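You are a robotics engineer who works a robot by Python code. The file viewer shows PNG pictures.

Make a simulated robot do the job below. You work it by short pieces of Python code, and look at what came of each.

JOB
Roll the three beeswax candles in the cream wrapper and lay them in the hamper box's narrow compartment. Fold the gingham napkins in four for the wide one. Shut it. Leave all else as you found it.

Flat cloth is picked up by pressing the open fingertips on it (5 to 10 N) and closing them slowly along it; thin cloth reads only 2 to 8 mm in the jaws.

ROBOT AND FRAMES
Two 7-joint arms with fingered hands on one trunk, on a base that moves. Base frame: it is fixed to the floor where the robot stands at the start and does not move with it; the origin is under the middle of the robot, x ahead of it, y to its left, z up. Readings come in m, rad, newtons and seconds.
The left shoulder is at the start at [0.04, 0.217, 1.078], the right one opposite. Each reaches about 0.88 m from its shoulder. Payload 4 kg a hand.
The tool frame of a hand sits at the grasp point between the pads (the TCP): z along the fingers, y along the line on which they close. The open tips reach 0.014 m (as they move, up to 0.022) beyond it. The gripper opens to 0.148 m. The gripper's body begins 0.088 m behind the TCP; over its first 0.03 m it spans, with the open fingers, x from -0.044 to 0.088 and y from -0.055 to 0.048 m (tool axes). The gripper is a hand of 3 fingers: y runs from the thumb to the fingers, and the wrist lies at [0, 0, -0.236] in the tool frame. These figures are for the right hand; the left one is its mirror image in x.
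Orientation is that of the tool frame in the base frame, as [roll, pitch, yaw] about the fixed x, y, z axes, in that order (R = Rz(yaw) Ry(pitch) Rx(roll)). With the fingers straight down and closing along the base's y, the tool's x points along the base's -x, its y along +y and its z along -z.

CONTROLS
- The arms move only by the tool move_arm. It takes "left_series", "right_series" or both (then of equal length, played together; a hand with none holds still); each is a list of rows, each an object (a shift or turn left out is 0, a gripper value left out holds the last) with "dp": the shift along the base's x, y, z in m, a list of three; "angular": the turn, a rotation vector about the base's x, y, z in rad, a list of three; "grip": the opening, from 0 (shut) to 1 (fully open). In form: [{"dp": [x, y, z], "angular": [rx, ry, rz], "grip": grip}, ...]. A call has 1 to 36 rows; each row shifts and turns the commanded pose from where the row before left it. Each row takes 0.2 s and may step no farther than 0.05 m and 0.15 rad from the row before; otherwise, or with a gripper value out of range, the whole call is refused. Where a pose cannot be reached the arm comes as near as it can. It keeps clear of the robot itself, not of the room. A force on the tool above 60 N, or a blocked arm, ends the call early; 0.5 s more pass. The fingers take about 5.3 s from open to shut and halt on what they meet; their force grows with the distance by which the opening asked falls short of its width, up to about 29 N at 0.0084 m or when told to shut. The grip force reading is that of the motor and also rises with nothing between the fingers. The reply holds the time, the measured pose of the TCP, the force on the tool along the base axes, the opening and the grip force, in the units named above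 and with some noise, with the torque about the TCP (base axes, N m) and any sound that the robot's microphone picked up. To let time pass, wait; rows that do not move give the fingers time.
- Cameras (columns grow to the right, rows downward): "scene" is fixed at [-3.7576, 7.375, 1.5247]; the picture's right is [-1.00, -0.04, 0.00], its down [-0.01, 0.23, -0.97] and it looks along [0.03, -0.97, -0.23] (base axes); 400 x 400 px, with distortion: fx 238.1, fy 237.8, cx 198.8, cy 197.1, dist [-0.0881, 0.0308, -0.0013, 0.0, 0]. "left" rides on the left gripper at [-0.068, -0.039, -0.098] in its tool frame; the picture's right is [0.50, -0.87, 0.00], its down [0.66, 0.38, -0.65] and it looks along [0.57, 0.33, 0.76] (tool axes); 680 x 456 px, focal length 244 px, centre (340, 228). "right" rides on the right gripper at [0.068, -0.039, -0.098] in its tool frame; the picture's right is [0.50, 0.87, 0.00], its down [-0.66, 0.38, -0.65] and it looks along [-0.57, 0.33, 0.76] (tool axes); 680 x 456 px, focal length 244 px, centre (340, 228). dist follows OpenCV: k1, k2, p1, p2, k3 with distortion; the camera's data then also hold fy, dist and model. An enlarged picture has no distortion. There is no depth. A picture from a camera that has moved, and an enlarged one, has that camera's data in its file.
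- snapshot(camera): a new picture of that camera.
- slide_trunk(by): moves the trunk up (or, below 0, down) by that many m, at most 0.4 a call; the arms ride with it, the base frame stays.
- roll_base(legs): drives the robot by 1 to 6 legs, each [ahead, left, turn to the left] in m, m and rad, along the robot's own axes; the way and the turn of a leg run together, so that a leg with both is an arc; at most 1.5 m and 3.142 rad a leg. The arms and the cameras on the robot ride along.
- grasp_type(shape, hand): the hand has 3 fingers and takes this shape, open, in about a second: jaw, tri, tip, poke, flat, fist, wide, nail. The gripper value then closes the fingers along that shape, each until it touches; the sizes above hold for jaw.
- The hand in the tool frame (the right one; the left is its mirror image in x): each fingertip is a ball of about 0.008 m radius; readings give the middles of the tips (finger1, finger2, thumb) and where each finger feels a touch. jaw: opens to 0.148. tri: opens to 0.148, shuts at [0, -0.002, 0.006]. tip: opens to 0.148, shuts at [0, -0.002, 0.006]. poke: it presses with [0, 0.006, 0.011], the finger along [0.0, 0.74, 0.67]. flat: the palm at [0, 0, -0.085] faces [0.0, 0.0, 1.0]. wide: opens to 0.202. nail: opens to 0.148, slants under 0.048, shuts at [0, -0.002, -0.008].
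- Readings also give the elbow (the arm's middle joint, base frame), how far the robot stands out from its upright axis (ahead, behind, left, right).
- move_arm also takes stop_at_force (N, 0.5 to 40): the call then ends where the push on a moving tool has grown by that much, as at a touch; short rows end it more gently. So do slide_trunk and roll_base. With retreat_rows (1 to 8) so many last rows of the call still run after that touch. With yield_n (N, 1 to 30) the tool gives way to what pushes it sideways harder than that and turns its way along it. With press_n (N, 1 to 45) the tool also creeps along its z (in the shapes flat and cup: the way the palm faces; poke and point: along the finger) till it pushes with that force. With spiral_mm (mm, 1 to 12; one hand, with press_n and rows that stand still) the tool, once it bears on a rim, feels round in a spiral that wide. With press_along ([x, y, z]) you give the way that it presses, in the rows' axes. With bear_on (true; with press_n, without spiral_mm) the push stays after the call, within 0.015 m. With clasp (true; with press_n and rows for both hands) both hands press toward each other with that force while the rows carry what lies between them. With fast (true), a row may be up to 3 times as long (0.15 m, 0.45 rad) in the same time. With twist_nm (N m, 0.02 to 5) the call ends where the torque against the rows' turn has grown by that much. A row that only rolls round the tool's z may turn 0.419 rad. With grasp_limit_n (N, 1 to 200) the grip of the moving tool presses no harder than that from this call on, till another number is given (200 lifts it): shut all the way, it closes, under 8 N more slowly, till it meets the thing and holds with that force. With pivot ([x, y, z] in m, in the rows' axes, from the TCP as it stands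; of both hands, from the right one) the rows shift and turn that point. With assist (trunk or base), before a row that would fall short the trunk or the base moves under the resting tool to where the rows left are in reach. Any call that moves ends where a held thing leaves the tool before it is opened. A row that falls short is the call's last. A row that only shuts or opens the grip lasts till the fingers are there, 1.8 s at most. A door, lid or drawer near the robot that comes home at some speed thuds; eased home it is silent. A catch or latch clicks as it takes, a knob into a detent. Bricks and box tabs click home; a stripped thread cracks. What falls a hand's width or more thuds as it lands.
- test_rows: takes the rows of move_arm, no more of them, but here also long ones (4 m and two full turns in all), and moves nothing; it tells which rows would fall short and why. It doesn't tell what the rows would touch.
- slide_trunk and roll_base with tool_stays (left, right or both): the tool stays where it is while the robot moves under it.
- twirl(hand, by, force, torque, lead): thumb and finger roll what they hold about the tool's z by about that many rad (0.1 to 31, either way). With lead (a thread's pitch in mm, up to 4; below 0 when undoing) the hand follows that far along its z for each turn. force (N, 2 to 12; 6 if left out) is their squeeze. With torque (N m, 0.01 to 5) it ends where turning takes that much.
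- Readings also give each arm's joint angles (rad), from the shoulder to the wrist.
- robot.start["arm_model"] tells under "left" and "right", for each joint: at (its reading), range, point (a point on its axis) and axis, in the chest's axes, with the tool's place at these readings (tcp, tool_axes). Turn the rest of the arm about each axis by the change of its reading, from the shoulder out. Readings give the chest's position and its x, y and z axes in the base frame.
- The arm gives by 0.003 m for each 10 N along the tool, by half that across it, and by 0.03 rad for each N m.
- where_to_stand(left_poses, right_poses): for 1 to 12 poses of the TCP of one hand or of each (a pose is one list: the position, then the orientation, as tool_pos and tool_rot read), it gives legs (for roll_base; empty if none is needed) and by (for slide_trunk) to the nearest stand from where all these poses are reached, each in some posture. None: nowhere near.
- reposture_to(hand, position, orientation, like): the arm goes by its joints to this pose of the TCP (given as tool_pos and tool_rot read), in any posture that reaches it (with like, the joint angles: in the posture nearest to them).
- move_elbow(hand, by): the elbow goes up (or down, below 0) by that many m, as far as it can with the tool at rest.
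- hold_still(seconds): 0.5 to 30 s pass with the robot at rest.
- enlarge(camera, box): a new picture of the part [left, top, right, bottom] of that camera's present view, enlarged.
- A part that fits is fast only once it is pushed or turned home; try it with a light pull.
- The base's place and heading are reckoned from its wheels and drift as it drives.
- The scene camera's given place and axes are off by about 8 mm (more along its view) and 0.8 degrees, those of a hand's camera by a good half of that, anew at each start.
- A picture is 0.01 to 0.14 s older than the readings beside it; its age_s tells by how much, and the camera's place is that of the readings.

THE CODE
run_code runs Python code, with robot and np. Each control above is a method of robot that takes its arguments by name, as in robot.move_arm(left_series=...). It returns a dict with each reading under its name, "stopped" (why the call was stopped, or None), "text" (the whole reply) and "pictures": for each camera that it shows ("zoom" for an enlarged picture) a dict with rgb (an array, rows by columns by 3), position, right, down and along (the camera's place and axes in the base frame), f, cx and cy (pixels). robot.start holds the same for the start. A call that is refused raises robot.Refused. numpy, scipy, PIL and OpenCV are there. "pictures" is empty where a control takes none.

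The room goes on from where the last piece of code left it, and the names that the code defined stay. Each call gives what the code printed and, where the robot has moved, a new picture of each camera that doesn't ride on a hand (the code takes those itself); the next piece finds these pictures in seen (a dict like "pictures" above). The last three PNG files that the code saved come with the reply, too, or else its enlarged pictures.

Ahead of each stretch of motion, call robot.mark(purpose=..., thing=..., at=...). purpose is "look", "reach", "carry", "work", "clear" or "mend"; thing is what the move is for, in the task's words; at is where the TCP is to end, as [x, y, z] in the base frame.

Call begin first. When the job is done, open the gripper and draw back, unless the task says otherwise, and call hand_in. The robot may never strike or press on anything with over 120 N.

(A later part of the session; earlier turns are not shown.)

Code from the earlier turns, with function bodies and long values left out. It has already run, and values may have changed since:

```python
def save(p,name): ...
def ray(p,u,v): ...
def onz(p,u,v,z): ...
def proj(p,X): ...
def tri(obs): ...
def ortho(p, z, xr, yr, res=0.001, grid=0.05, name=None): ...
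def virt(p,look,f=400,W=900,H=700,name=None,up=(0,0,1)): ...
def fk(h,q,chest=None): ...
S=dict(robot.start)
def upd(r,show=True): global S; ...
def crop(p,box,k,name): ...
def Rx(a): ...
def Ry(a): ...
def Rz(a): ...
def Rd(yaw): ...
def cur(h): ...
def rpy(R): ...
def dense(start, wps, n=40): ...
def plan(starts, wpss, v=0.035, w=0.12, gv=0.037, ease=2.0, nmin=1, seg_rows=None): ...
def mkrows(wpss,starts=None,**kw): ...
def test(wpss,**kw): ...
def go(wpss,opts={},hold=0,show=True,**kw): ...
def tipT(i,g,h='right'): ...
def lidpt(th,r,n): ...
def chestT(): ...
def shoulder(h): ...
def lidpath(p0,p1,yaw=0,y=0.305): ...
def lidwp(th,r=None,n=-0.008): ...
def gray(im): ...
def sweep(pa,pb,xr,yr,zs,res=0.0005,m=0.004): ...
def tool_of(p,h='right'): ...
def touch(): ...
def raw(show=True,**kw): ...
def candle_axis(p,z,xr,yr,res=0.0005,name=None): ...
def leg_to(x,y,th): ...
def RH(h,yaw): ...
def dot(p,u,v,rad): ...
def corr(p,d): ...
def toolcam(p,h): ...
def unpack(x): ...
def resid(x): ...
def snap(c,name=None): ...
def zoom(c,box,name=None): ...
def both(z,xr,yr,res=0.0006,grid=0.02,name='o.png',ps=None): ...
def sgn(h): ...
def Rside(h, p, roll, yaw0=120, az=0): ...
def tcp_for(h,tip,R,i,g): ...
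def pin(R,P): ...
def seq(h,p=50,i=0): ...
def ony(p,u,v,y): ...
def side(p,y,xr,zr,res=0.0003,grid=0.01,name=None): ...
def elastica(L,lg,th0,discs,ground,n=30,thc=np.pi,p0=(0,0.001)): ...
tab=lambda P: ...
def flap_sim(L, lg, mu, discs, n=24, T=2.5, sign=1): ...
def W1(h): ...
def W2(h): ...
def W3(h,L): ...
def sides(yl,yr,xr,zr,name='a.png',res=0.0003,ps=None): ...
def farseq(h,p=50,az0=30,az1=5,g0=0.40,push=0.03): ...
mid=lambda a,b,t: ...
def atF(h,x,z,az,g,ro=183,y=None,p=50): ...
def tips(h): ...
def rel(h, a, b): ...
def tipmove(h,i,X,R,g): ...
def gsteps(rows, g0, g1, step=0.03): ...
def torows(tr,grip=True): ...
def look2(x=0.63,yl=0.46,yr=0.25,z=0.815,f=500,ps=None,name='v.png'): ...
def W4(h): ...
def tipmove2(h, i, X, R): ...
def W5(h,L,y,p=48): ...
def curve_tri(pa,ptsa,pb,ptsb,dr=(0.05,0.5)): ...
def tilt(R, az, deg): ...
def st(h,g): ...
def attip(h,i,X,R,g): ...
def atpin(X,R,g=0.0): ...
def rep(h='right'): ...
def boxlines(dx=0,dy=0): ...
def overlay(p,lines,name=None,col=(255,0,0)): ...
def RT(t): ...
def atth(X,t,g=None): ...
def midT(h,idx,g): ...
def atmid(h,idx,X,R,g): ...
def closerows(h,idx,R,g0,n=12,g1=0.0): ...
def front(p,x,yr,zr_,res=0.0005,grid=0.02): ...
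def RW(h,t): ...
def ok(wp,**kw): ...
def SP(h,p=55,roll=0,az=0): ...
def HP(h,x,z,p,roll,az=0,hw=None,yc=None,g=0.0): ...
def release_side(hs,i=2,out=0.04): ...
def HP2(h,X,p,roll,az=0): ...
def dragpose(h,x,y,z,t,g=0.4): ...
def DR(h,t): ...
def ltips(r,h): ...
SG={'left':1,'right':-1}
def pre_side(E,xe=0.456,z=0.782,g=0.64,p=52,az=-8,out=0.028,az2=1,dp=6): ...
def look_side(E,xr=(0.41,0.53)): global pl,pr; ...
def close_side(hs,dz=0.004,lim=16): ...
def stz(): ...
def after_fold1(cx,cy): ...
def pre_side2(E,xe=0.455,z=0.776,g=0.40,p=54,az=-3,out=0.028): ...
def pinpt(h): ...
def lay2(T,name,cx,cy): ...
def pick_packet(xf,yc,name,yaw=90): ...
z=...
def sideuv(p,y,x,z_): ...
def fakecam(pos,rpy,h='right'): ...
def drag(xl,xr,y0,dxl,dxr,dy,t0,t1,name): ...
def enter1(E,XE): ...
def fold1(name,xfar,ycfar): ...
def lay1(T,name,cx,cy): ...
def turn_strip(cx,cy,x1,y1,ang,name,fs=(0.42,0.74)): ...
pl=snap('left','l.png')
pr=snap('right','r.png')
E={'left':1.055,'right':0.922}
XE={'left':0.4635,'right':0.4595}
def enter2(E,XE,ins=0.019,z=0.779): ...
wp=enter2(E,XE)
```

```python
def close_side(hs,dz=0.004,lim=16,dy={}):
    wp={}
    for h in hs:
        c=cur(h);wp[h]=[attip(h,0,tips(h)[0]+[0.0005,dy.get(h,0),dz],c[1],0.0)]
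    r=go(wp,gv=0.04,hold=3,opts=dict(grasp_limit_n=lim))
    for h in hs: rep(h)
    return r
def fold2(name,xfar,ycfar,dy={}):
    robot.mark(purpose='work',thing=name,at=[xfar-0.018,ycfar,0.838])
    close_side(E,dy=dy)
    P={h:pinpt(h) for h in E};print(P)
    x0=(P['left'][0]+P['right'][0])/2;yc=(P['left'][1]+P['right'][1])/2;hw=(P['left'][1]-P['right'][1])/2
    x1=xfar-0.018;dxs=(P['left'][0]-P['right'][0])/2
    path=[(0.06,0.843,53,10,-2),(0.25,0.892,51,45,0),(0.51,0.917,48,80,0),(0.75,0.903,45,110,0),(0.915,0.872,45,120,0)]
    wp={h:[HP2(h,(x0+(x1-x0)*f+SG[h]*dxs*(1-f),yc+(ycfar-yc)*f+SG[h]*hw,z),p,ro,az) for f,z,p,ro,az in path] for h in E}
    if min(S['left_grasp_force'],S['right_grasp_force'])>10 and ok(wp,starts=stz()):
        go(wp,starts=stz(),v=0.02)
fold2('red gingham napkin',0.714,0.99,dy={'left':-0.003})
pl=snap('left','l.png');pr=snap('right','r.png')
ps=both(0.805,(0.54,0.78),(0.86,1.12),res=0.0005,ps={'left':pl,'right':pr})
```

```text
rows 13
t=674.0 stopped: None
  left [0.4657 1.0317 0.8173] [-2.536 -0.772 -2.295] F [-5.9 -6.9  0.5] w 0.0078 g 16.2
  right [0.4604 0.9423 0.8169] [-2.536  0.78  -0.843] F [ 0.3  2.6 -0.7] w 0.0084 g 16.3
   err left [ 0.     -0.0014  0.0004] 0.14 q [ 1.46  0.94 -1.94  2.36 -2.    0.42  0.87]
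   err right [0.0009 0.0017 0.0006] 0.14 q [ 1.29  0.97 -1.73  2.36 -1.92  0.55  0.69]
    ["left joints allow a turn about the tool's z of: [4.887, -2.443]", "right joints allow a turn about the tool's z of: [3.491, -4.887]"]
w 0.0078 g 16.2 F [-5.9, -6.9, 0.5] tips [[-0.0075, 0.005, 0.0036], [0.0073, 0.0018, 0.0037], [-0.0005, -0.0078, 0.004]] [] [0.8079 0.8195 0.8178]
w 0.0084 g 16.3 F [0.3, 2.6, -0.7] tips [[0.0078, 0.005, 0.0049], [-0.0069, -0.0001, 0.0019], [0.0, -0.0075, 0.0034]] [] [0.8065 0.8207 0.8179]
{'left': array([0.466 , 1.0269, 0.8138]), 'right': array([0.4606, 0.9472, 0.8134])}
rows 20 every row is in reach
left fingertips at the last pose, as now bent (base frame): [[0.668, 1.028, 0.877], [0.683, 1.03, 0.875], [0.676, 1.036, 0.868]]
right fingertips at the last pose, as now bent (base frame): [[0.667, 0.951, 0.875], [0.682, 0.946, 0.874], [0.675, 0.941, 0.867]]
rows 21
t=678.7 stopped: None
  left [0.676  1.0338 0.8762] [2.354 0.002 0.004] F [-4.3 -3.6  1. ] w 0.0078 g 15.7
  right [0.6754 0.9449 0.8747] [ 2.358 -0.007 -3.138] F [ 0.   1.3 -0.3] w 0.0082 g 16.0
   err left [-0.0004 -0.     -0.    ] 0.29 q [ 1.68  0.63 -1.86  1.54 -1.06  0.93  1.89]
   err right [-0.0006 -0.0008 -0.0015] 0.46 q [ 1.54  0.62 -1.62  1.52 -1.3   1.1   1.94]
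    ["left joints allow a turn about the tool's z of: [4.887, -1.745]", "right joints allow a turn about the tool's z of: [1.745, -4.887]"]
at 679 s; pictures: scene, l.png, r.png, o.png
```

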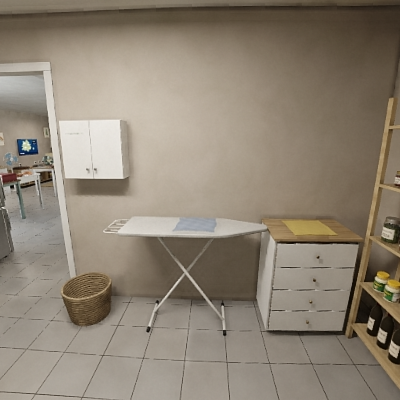

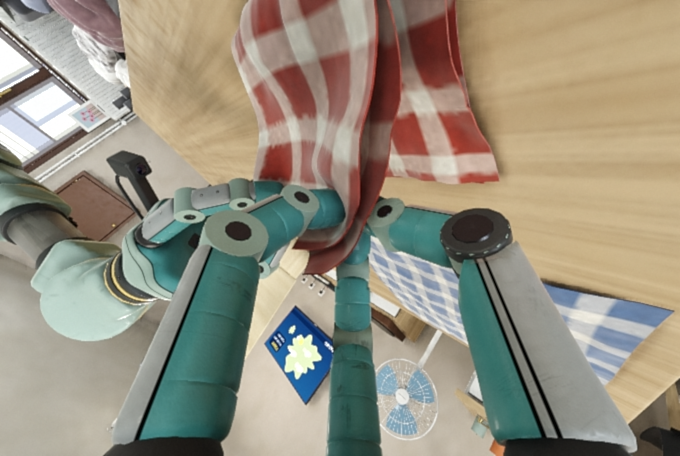

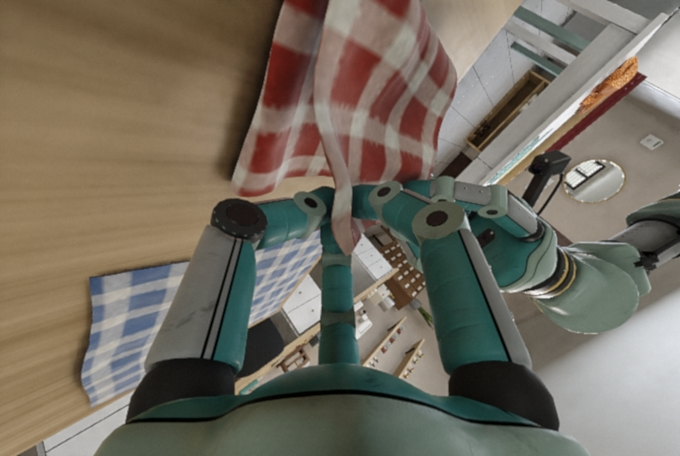

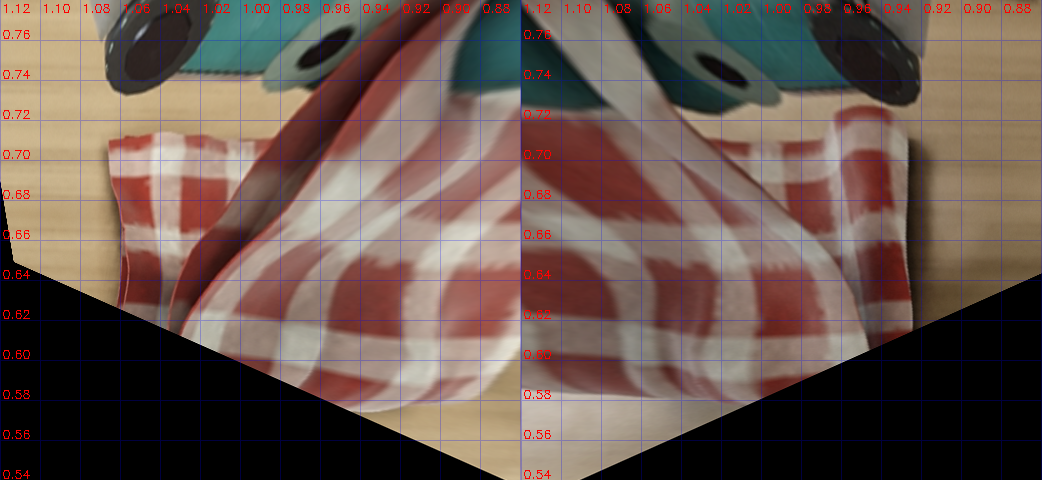

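```python
lay2({'left':(0.688,1.034),'right':(0.691,0.955)},'red gingham napkin',0.575,0.992)
pl=snap('left','l.png');pr=snap('right','r.png')
ps=both(0.812,(0.52,0.76),(0.87,1.11),res=0.0005,ps={'left':pl,'right':pr})
```

```text
rows 4 every row is in reach
left fingertips at the last pose, as now bent (base frame): [[0.68, 1.033, 0.84], [0.695, 1.035, 0.837], [0.688, 1.042, 0.832]]
right fingertips at the last pose, as now bent (base frame): [[0.683, 0.957, 0.84], [0.698, 0.951, 0.838], [0.691, 0.947, 0.831]]
rows 5
t=680.1 stopped: None
  left [0.6887 1.0386 0.8388] [ 2.361  0.002 -0.005] F [-4.2 -3.8  0.9] w 0.0078 g 16.4
  right [0.6915 0.9501 0.8397] [ 2.358  0.002 -3.136] F [-0.3  0.4  0.3] w 0.0082 g 16.2
   err left [ 0.0007  0.0004 -0.0004] 0.41 q [ 1.6   0.6  -1.85  1.45 -1.06  0.94  1.8 ]
   err right [ 0.0005 -0.0007  0.0005] 0.36 q [ 1.47  0.57 -1.62  1.42 -1.3   1.08  1.86]
    ["left joints allow a turn about the tool's z of: [4.887, -1.745]", "right joints allow a turn about the tool's z of: [1.222, -4.887]"]
rows 23 every row is in reach
left fingertips at the last pose, as now bent (base frame): [[0.606, 1.14, 0.911], [0.62, 1.136, 0.914], [0.619, 1.146, 0.91]]
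right fingertips at the last pose, as now bent (base frame): [[0.577, 0.952, 0.904], [0.587, 0.963, 0.909], [0.592, 0.954, 0.906]]
rows 23
t=686.0 stopped: None
  left [0.615  1.1421 0.9146] [ 2.726 -0.277 -0.462] F [-3.3 -1.6  0.6] w 0.0593 g 0.1
  right [0.5845 0.9565 0.9105] [ 3.075  0.168 -1.965] F [0.9 0.6 0. ] w 0.0496 g 0.0
   err left [ 0.      0.0001 -0.0004] 0.41 q [ 1.97  0.84 -2.    1.85 -1.36  1.13  1.57]
   err right [-0.0005 -0.0005  0.0005] 0.45 q [ 1.92  0.41 -1.84  1.83 -1.66  1.42  1.31]
    ["left joints allow a turn about the tool's z of: [4.538, -1.745]", "right joints allow a turn about the tool's z of: [1.745, -4.189]"]
at 686 s; pictures: scene, l.png, r.png, o.png
```

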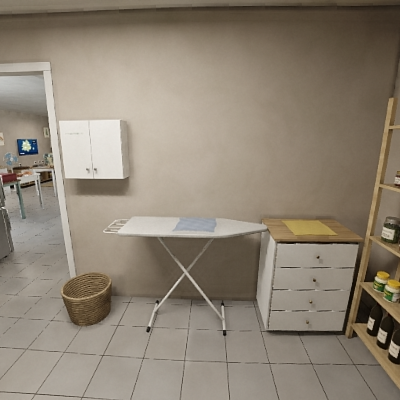

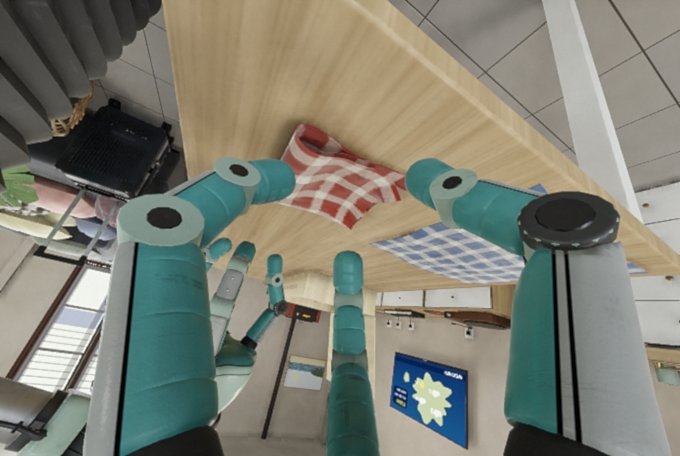

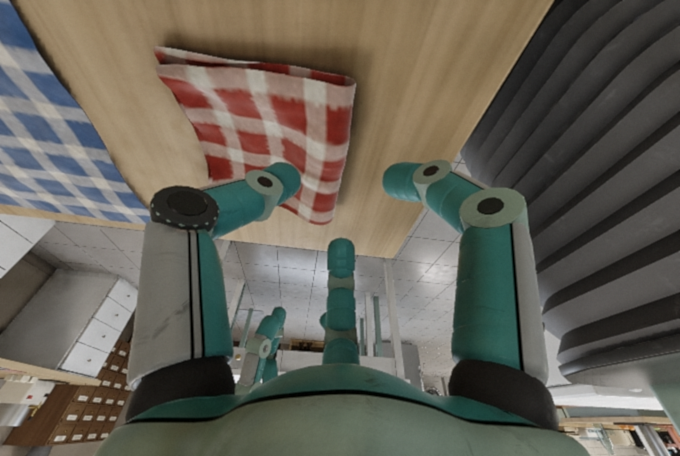

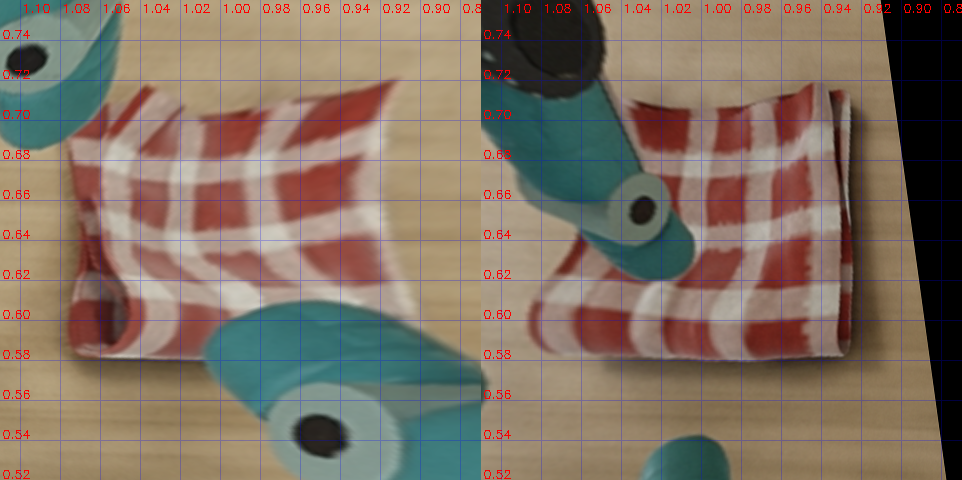

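```python
pick_packet(0.582,0.996,'folded red gingham napkin')
def lift_packet(name,at):
    robot.mark(purpose='carry',thing=name,at=at)
    c=cur('right')
    wp={'right':[(c[0]+[0.018,0,0.055],Rd(90)),(c[0]+[0.06,-0.015,0.125],Rd(100)),(c[0]+[0.075,-0.06,0.19],Rd(122))]}
    if ok(wp,starts=st('right',0.0)):
        go(wp,starts=st('right',0.0),v=0.025);rep('right')
if S['right_width']>0.009 and S['right_grasp_force']>12: lift_packet('folded red gingham napkin',[0.899,0.34,0.85])
pl=snap('left','l.png');pr=snap('right','r.png')
```

```text
rows 7 every row is in reach
right fingertips at the last pose, as now bent (base frame): [[0.567, 0.967, 0.813], [0.567, 1.025, 0.812], [0.617, 0.996, 0.814]]
rows 8
t=688.1 stopped: None
  left [0.6151 1.1422 0.9152] [ 2.726 -0.277 -0.462] F [-3.  -1.8  0.6] w 0.0593 g 0.0
  right [0.5836 0.9961 0.819 ] [-3.112 -0.007 -1.569] F [0.8 0.7 0.3] w 0.0469 g 0.2
   err right [ 0.0003  0.0001 -0.0005] 0.51 q [ 1.82  0.15 -1.98  1.73 -1.8   1.4   1.09]
    ["right joints allow a turn about the tool's z of: [2.443, -4.014]"]
t=689.5 stopped: None
  left [0.6151 1.1423 0.9151] [ 2.726 -0.277 -0.462] F [-3.1 -1.7  0.8] w 0.0593 g 0.1
  right [0.5834 0.997  0.8155] [-3.114 -0.002 -1.571] F [0.5 1.4 6.7] w 0.0475 g 0.1
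w 0.0475 g 0.1 F [0.5, 1.4, 6.7] tips [[0.0269, 0.0161, 0.0064], [-0.0273, 0.0155, 0.0057], [-0.0001, -0.0319, 0.0059]] ['right_touch: [[0.0236, 0.02, 0.0148], [-0.024, 0.0198, 0.0148], -]'] [0.8087 0.8093 0.8105]
t=691.9 stopped: None
  left [0.6149 1.1422 0.9153] [ 2.726 -0.277 -0.462] F [-2.5 -1.7  0.3] w 0.0593 g 0.1
  right [0.6062 0.9969 0.8139] [-3.112 -0.005 -1.569] F [-1.4  2.   6. ] w 0.0139 g 18.1
w 0.0139 g 18.1 F [-1.4, 2.0, 6.0] tips [[0.0052, 0.0058, 0.0026], [-0.0054, 0.0047, 0.0015], [-0.0004, -0.01, 0.0042]] [] [0.8112 0.8122 0.81  ]
rows 10 every row is in reach
right fingertips at the last pose, as now bent (base frame): [[0.68, 0.928, 1.0], [0.675, 0.938, 1.001], [0.69, 0.942, 0.998]]
rows 11
t=694.6 stopped: None
  left [0.6152 1.1423 0.9152] [ 2.726 -0.277 -0.462] F [-2.4 -1.5  0.5] w 0.0593 g 0.1
  right [0.6826 0.9362 1.0014] [-3.136  0.    -1.011] F [0.6 1.  0.7] w 0.0137 g 17.8
   err right [ 0.0014 -0.0007 -0.0025] 0.33 q [ 2.08  0.18 -1.98  1.22 -1.56  1.78 -0.21]
    ["right joints allow a turn about the tool's z of: [3.142, -2.618]"]
w 0.0137 g 17.8 F [0.6, 1.0, 0.7] tips [[0.006, 0.0055, 0.0017], [-0.0055, 0.0049, 0.0028], [-0.0003, -0.0112, 0.0042]] [] [0.9997 0.9986 0.9973]
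at 695 s; pictures: scene, l.png, r.png
```

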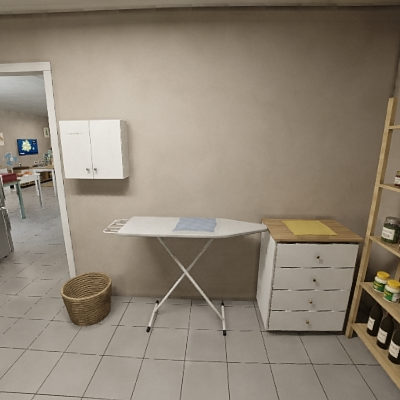

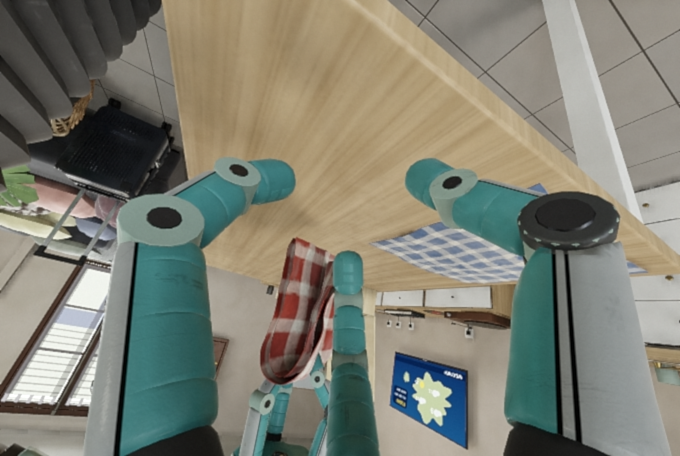

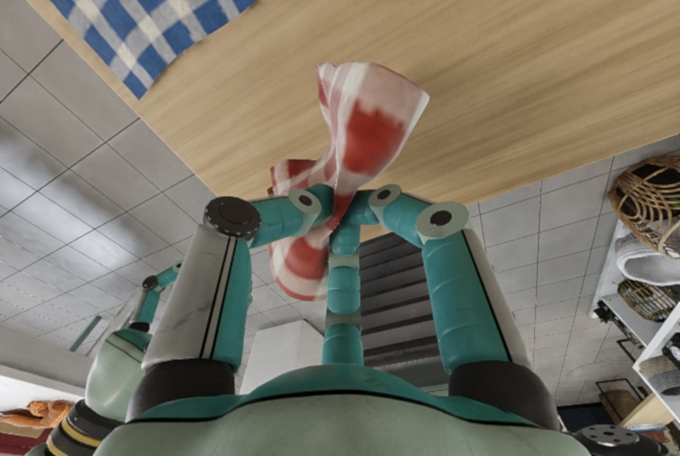

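```python
r=robot.roll_base(legs=[leg_to(0.19,0.62,0.35)]);upd(r);print(S['robot x, y, heading'],shoulder('right'))
R1=tilt(Rd(180),180,2)
wp={'right':[((0.83,0.58,1.04),tilt(Rd(165),180,2)),((0.898,0.405,1.03),R1)]}
def look_packet(y):
    global pr,pl,z
    pr=snap('right');pl=snap('left')
    overlay(pr,boxlines(0,0.003),'r.png')
    uv,_=proj(pl,np.array([0.9,y,0.95]));print(uv)
    z=zoom('left',[uv[0]-80,uv[1]-80,uv[0]+80,uv[1]+80])
    a=side(z,y,(0.78,1.02),(0.85,1.06),res=0.0003,name='a.png');print(pl['position'])
    zoom('right',[200,0,500,310],'z.png')
if ok(wp,starts=st('right',0.0)):
    r=go(wp,starts=st('right',0.0),v=0.035);look_packet(0.405)
```

```text
t=697.7 stopped: None
  left [0.5982 0.9319 0.915 ] [ 2.724 -0.279 -0.127] F [-1.8 -2.9  0. ] w 0.0593 g 0.1
  right [0.7292 0.76   1.002 ] [-3.138 -0.002 -0.675] F [0.7 1.5 0.2] w 0.0137 g 17.2
[0.1814, 0.6251, 0.325] [0.2918 0.434  1.0787]
rows 14 every row is in reach
right fingertips at the last pose, as now bent (base frame): [[0.904, 0.398, 1.028], [0.893, 0.398, 1.028], [0.898, 0.414, 1.026]]
rows 14
t=701.6 stopped: None
  left [0.5993 0.929  0.9154] [ 2.726 -0.278 -0.127] F [-2.5 -2.9  0.4] w 0.0593 g 0.0
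  right [0.8988 0.4026 1.0298] [ 3.14  -0.032  0.002] F [1.  1.2 0.1] w 0.0137 g 17.7
   err right [ 0.0008 -0.0024 -0.0002] 0.22 q [ 2.09  0.61 -2.2   0.7  -1.77  2.05 -1.95]
    ["right joints allow a turn about the tool's z of: [5.061, -1.047]"]
[277.1785 311.7945]
[0.5279 1.0058 0.963 ]
at 702 s; pictures: scene, r.png, a.png, z.png
```

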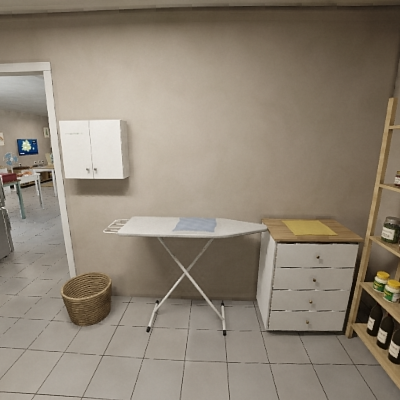

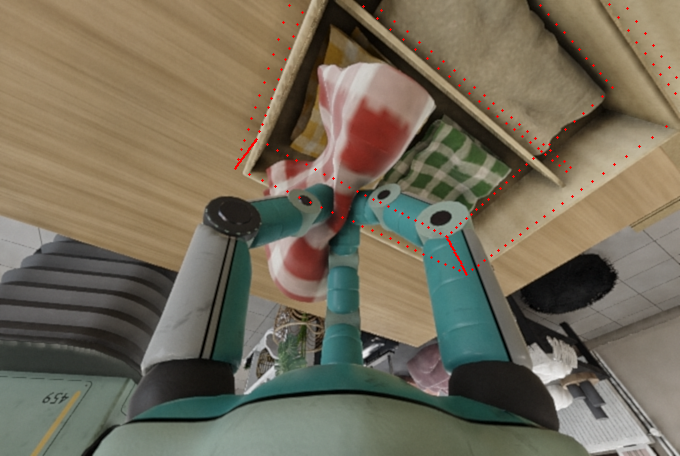

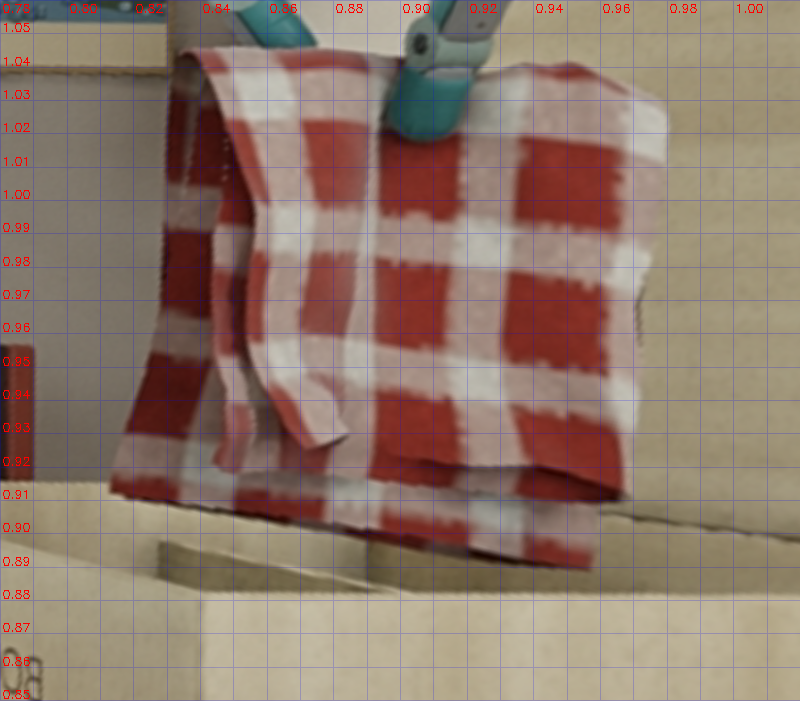

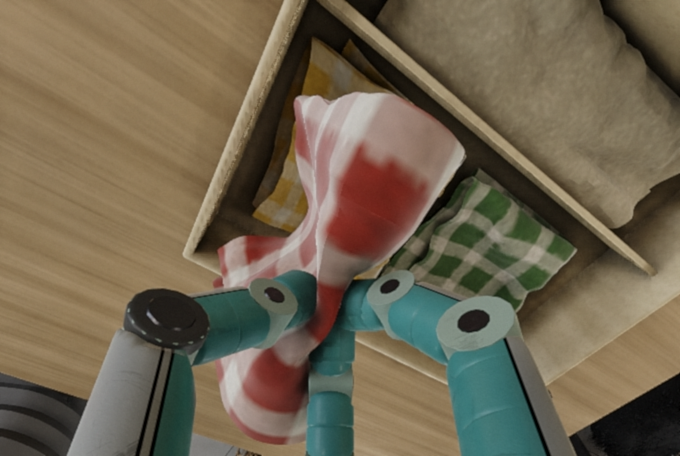

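```python
im=ortho(pr,0.889,(0.78,1.11),(0.09,0.51),res=0.0005,grid=0.02,name='o.png')
zz=zoom('right',[200,0,500,310])
for a_,b_ in [((0.884,0.930),(219,250)),((0.966,0.911),(299,97)),((0.835,0.921),(219,285))]:
    print(tri([(z,*sideuv(z,0.405,*a_)),(zz,*b_)]))
```

```text
(array([0.8529, 0.4508, 0.9341]), [array([-4.4,  0.9]), array([-0.7, -6.4])])
(array([0.9389, 0.4425, 0.9142]), [array([0.3, 0. ]), array([0.1, 0.6])])
(array([0.8176, 0.4403, 0.923 ]), [array([ 0.9, -0.3]), array([0. , 1.1])])
at 702 s; pictures: o.png
```

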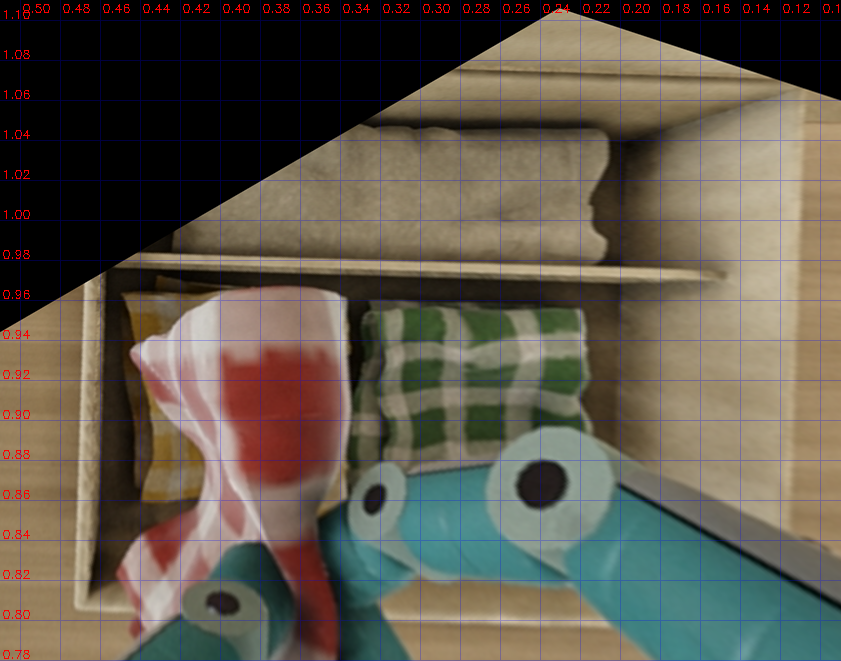

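```python
robot.mark(purpose='carry',thing='folded red gingham napkin',at=[0.894,0.33,0.85])
R1=tilt(Rd(178.5),180,9);R2=tilt(R1,270,15)
wp={'right':[((0.897,0.398,1.022),R1),((0.896,0.400,0.992),R1),((0.895,0.426,0.957),R1),((0.894,0.381,0.906),tilt(R1,270,9)),((0.893,0.331,0.848),R2)]}
if ok(wp,starts=st('right',0.0)):
    r=go(wp,starts=st('right',0.0),v=0.018)
    pr=snap('right','r.png');rep()
    im=ortho(pr,0.826,(0.79,1.01),(0.22,0.50),res=0.0004,grid=0.02,name='o.png')
```

```text
rows 10 every row is in reach
right fingertips at the last pose, as now bent (base frame): [[0.899, 0.327, 0.846], [0.888, 0.327, 0.844], [0.893, 0.343, 0.847]]
rows 16
t=706.2 stopped: None
  left [0.5994 0.9284 0.9155] [ 2.728 -0.277 -0.127] F [-2.2 -2.2  0.1] w 0.0593 g 0.1
  right [0.8922 0.3314 0.8479] [-2.866 -0.147 -0.068] F [0.4 1.  0. ] w 0.0137 g 18.0
   err right [-0.0008  0.0004 -0.0001] 0.41 q [ 1.75  1.06 -1.91  1.09 -1.61  1.44 -1.66]
    ["right joints allow a turn about the tool's z of: [4.538, -1.222]"]
w 0.0137 g 18.0 F [0.4, 1.0, 0.0] tips [[0.006, 0.0055, 0.0017], [-0.0055, 0.0049, 0.0028], [-0.0003, -0.0112, 0.0042]] [] [0.8457 0.8431 0.8469]
at 706 s; pictures: scene, r.png, o.png
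```

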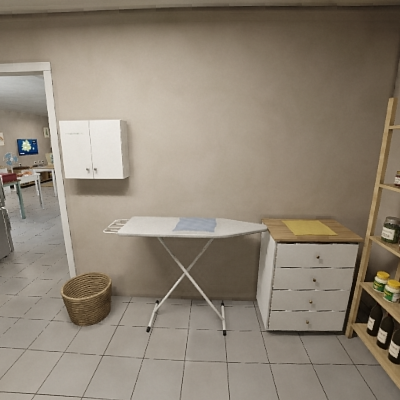

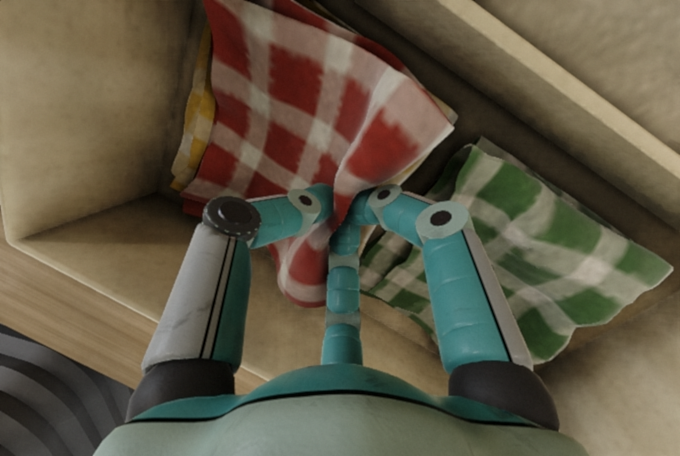

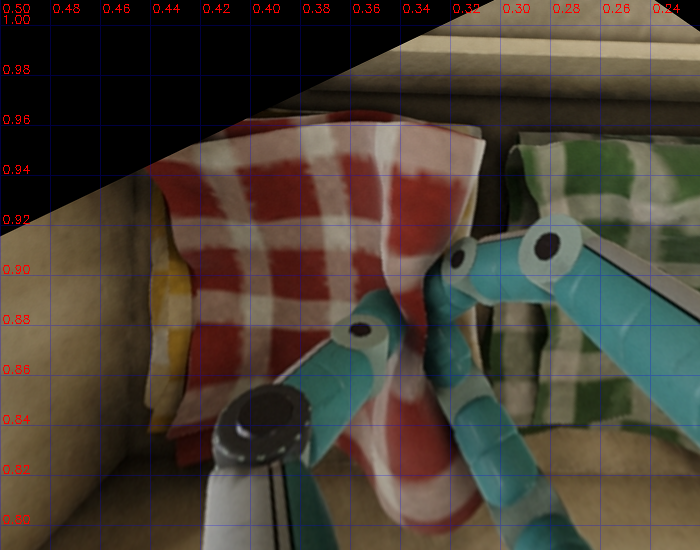

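```python
robot.mark(purpose='clear',thing='folded red gingham napkin',at=[0.865,0.385,1.0])
c=cur('right')
wp={'right':[(c[0]+[0,0.0,-0.001],c[1],0.27),(c[0]+[-0.002,-0.008,0.035],c[1],0.31),((0.888,0.335,0.935),tilt(Rd(176),225,10),0.34),((0.865,0.385,1.0),tilt(Rd(160),190,6),0.4)]}
if ok(wp,starts=st('right',0.06)):
    r=go(wp,starts=st('right',0.06),v=0.025)
    pr=snap('right','r.png');rep()
    im=ortho(pr,0.83,(0.79,1.10),(0.10,0.50),res=0.0005,grid=0.02,name='o.png')
```

```text
rows 13 every row is in reach
right fingertips at the last pose, as now bent (base frame): [[0.869, 0.378, 0.999], [0.859, 0.382, 0.998], [0.87, 0.396, 0.997]]
rows 15
t=710.7 stopped: None
  left [0.5993 0.9287 0.9154] [ 2.728 -0.277 -0.127] F [-2.4 -2.8  0.6] w 0.0593 g 0.1
  right [0.8653 0.3853 1.0006] [-3.093 -0.091 -0.349] F [0.7 0.9 0.7] w 0.058 g 0.1
   err right [0.0003 0.0003 0.0006] 0.25 q [ 2.13  0.87 -2.06  1.18 -1.89  1.91 -1.27]
    ["right joints allow a turn about the tool's z of: [4.712, -1.745]"]
w 0.058 g 0.1 F [0.7, 0.9, 0.7] tips [[0.0323, 0.0183, 0.0059], [-0.0329, 0.0197, 0.0066], [0.0004, -0.0366, 0.0064]] [] [0.9968 0.9901 0.996 ]
at 711 s; pictures: scene, r.png, o.png
```

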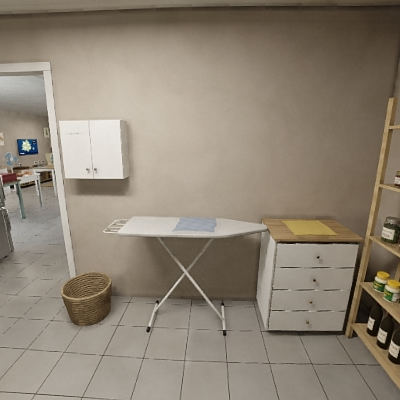

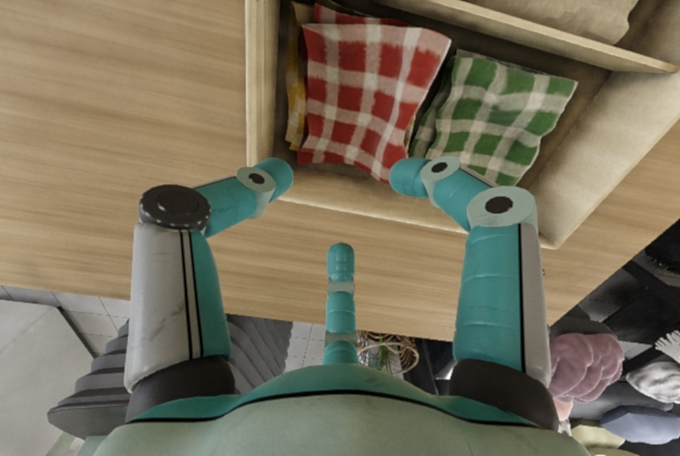

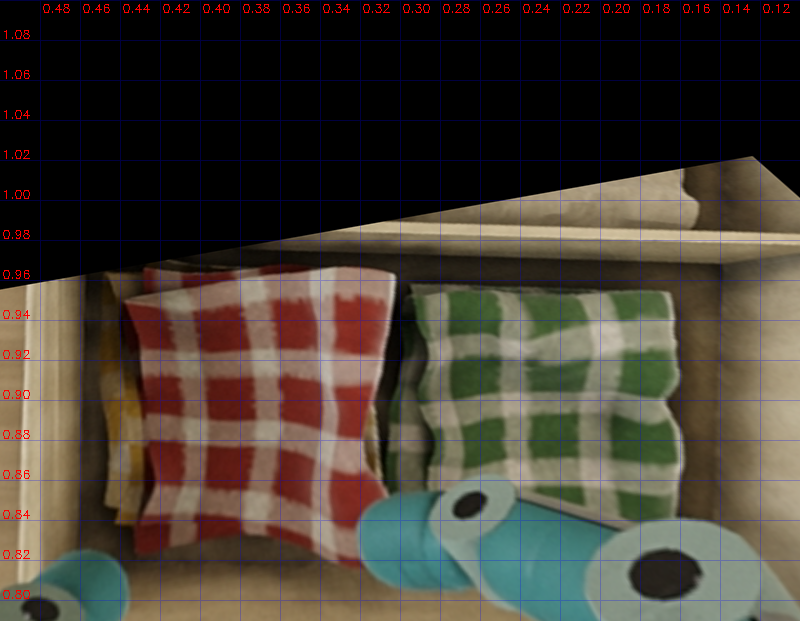

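```python
robot.mark(purpose='reach',thing='blue gingham napkin',at=[0.86,0.995,0.825])
r=robot.roll_base(legs=[leg_to(0.124,0.995,0.0)]);upd(r);print(S['robot x, y, heading'],shoulder('right'),shoulder('left'))
y0=0.995
wp={'left':[((0.70,1.11,0.92),tilt(RH('left',60),140,16),0.4),dragpose('left',0.815,y0+0.085,0.895,18)],
    'right':[((0.74,0.76,0.965),tilt(Rd(110),185,13),0.4),dragpose('right',0.815,y0-0.085,0.895,18)]}
if ok(wp):
    r=go(wp,v=0.04)
    ps=both(0.803,(0.42,1.12),(0.80,1.20),res=0.0007)
```

```text
t=713.6 stopped: None
  left [0.6233 1.1415 0.9154] [ 2.726 -0.278 -0.466] F [-2.4 -1.9 -0.4] w 0.0593 g 0.0
  right [0.6932 0.5405 1.0008] [-3.093 -0.091 -0.688] F [ 1.2  1.  -0.2] w 0.058 g 0.1
[0.128, 0.9916, -0.013] [0.1683 0.7737 1.0781] [0.1737 1.2067 1.0785]
rows 14 every row is in reach
left fingertips at the last pose, as now bent (base frame): [[0.815, 1.113, 0.895], [0.815, 1.049, 0.895], [0.869, 1.081, 0.912]]
right fingertips at the last pose, as now bent (base frame): [[0.816, 0.877, 0.895], [0.815, 0.942, 0.895], [0.869, 0.909, 0.912]]
rows 13
t=717.1 stopped: None
  left [0.8316 1.0799 0.9061] [-2.829  0.    -1.571] F [-1.3  0.   0.4] w 0.0593 g 0.0
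  right [0.8311 0.9096 0.9063] [-2.829 -0.003 -1.573] F [1.4 0.8 0.2] w 0.058 g 0.2
   err left [ 0.0006 -0.0001 -0.0004] 0.09 q [ 1.89  0.16 -2.13  0.99 -1.61  1.32  0.4 ]
   err right [ 0.0001 -0.0004 -0.0002] 0.23 q [ 1.74  0.16 -1.74  0.93 -2.04  1.58  0.31]
    ["left joints allow a turn about the tool's z of: [3.316, -2.618]", "right joints allow a turn about the tool's z of: [2.967, -3.316]"]
at 717 s; pictures: scene, o.png
```

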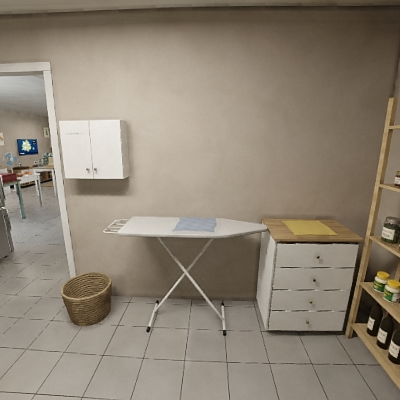

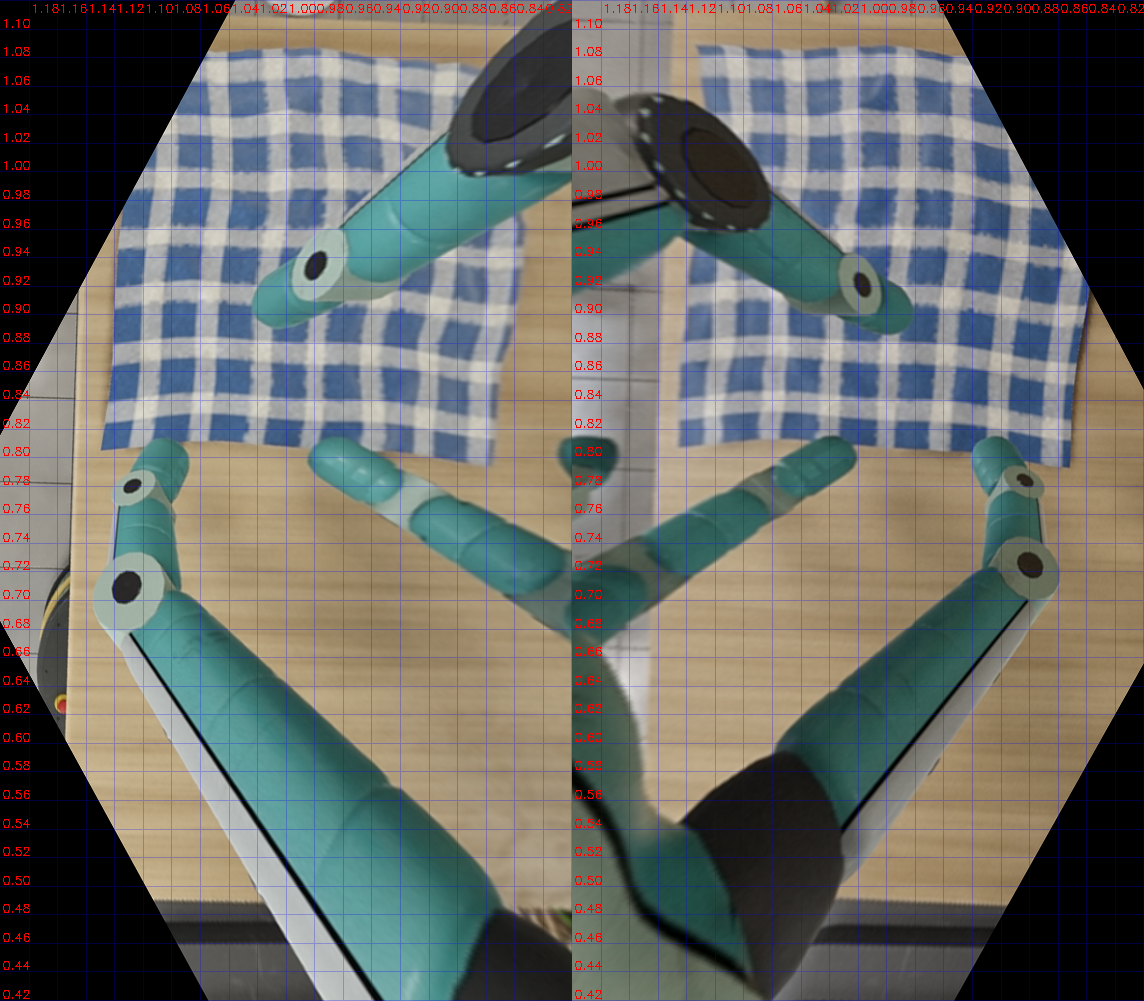

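```python
drag(0.857,0.849,0.989,-0.352,-0.347,0.002,18,10,'blue gingham napkin')
ps=both(0.803,(0.42,0.62),(0.81,1.17),res=0.0005)
```

```text
rows 19 every row is in reach
left fingertips at the last pose, as now bent (base frame): [[0.504, 1.109, 0.813], [0.504, 1.045, 0.813], [0.56, 1.077, 0.823]]
right fingertips at the last pose, as now bent (base frame): [[0.503, 0.873, 0.813], [0.501, 0.938, 0.813], [0.558, 0.905, 0.823]]
rows 6
t=719.6 stopped: None
  left [0.8723 1.0746 0.8233] [-2.829  0.002 -1.569] F [-0.6  0.4  0.4] w 0.0593 g 0.1
  right [0.8654 0.9038 0.8241] [-2.826  0.005 -1.571] F [1.3 1.2 0.1] w 0.058 g 0.0
   err left [-0.0007  0.0006 -0.0007] 0.18 q [ 1.66  0.   -2.12  0.55 -1.58  1.28  0.18]
   err right [ 0.0004 -0.0002  0.0001] 0.3 q [ 1.57  0.04 -1.73  0.61 -2.02  1.43  0.18]
    ["left joints allow a turn about the tool's z of: [3.142, -2.793]", "right joints allow a turn about the tool's z of: [2.967, -3.142]"]
t=725.6 stopped: None
  left [0.5202 1.0764 0.8192] [-2.96   0.    -1.571] F [1.  0.1 5. ] w 0.0595 g 0.1
  right [0.5186 0.9051 0.8192] [-2.962  0.002 -1.571] F [3.5 1.3 5.4] w 0.0581 g 0.1
w 0.0595 g 0.1 F [1.0, 0.1, 5.0] tips [[-0.0323, 0.0189, 0.0057], [0.0324, 0.0185, 0.0058], [0.0006, -0.0386, 0.0058]] ['left_touch: [[-0.0292, 0.021, 0.0153], [0.0296, 0.0226, 0.0153], -]', 'right_touch: [[0.0301, 0.0222, 0.0151], [-0.0316, 0.0236, 0.0148], -]'] [0.8102 0.8102 0.8205]
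w 0.0581 g 0.1 F [3.5, 1.3, 5.4] tips [[0.0323, 0.0183, 0.0059], [-0.0329, 0.0197, 0.0066], [0.0003, -0.0389, 0.0063]] ['left_touch: [[-0.0292, 0.021, 0.0153], [0.0296, 0.0226, 0.0153], -]', 'right_touch: [[0.0301, 0.0222, 0.0151], [-0.0316, 0.0236, 0.0148], -]'] [0.8101 0.8093 0.8199]
at 726 s; pictures: scene, o.png
```

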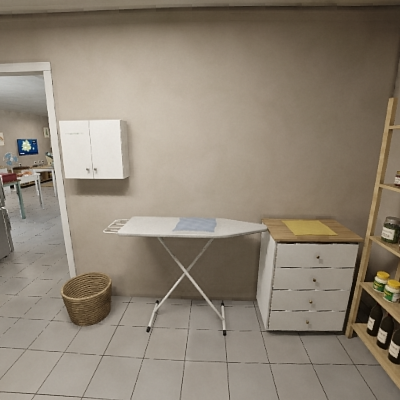

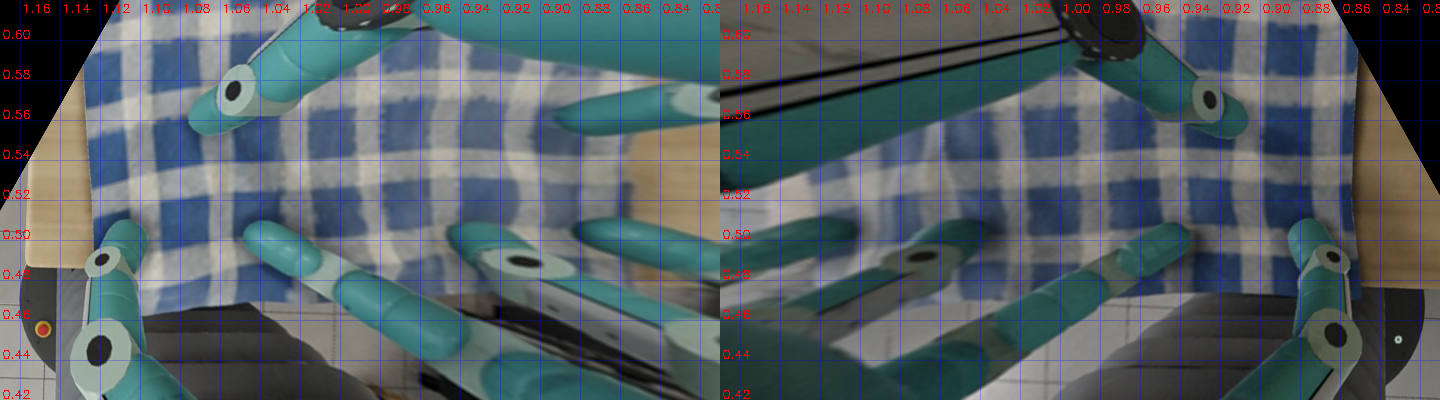

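```python
n=4
rows={'left_series':[{'dp':[0,0,0]}]+[{'dp':[-0.004/n,0,0]}]*n,'right_series':[{'dp':[0,0,0]}]+[{'dp':[-0.017/n,0,0]}]*n}
raw(**rows,press_n=6,press_along=[0,0,-1])
ps=both(0.803,(0.42,0.62),(0.81,1.17),res=0.0005)
```

```text
t=727.2 stopped: None
  left [0.5158 1.0769 0.8193] [-2.96   0.    -1.571] F [ 1.6 -0.4  6.3] w 0.0595 g 0.0
  right [0.5013 0.9054 0.8187] [-2.962  0.004 -1.569] F [3.2 2.1 6.1] w 0.0587 g 0.0
at 727 s; pictures: scene, o.png
```

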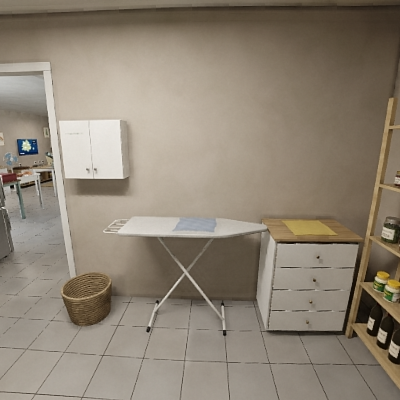

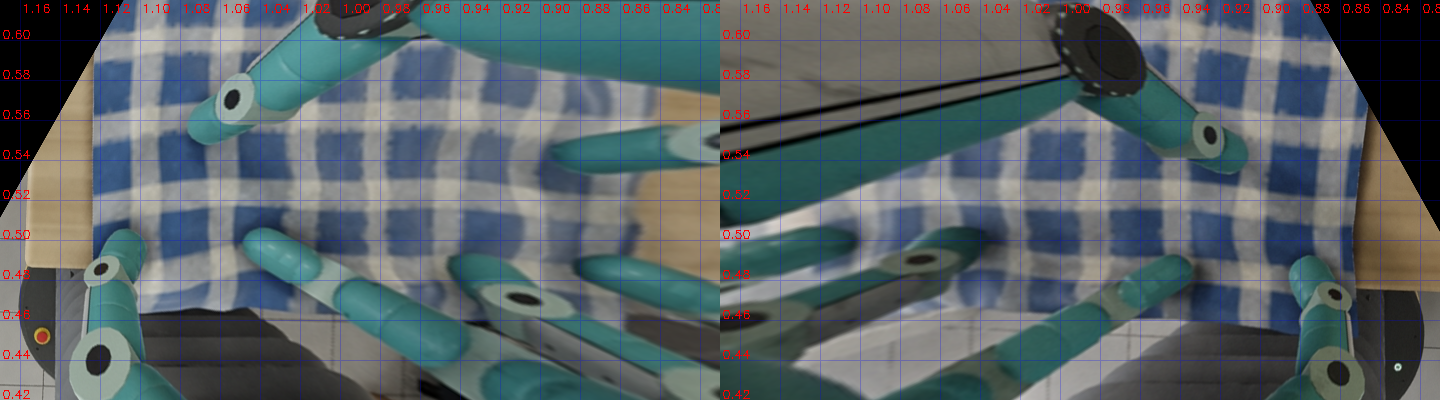

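```python
robot.mark(purpose='reach',thing='blue gingham napkin',at=[0.468,0.99,0.82])
E={'left':1.125,'right':0.853}
wp=pre_side(E,xe=0.462,z=0.782,g=0.52,az=-7,out=0.024)
wl=pre_side(E,xe=0.469,z=0.782,g=0.52,az=-7,out=0.024);wp['left']=wl['left']
if ok(wp):
    r=go(wp,v=0.03);look_side(E,(0.42,0.54))
```

```text
rows 13 every row is in reach
left fingertips at the last pose, as now bent (base frame): [[0.471, 1.143, 0.787], [0.444, 1.104, 0.831], [0.508, 1.112, 0.831]]
right fingertips at the last pose, as now bent (base frame): [[0.464, 0.834, 0.786], [0.437, 0.873, 0.831], [0.501, 0.865, 0.831]]
rows 13
t=731.3 stopped: None
  left [0.4739 1.1254 0.82  ] [-2.581 -0.752 -2.199] F [-5.5 -2.7  0.3] w 0.0766 g 0.0
  right [0.4662 0.853  0.82  ] [-2.578  0.752 -0.942] F [ 0.5 -1.1 -0.4] w 0.0756 g 0.1
   err left [ 0.002   0.0001 -0.0023] 0.41 q [ 1.67  1.2  -2.15  2.35 -1.44  0.42  0.25]
   err right [ 0.0013  0.0003 -0.0023] 0.26 q [ 1.16  1.25 -1.54  2.35 -1.61  0.68  0.24]
    ["left joints allow a turn about the tool's z of: [3.316, -3.142]", "right joints allow a turn about the tool's z of: [2.618, -3.142]"]
[0.4707 1.1491 0.7799] [0.4628 0.8297 0.7803] [0.5239 1.2253 0.8448] [0.5219 0.7422 0.8526]
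at 731 s; pictures: scene, l.png, r.png, s.png
```

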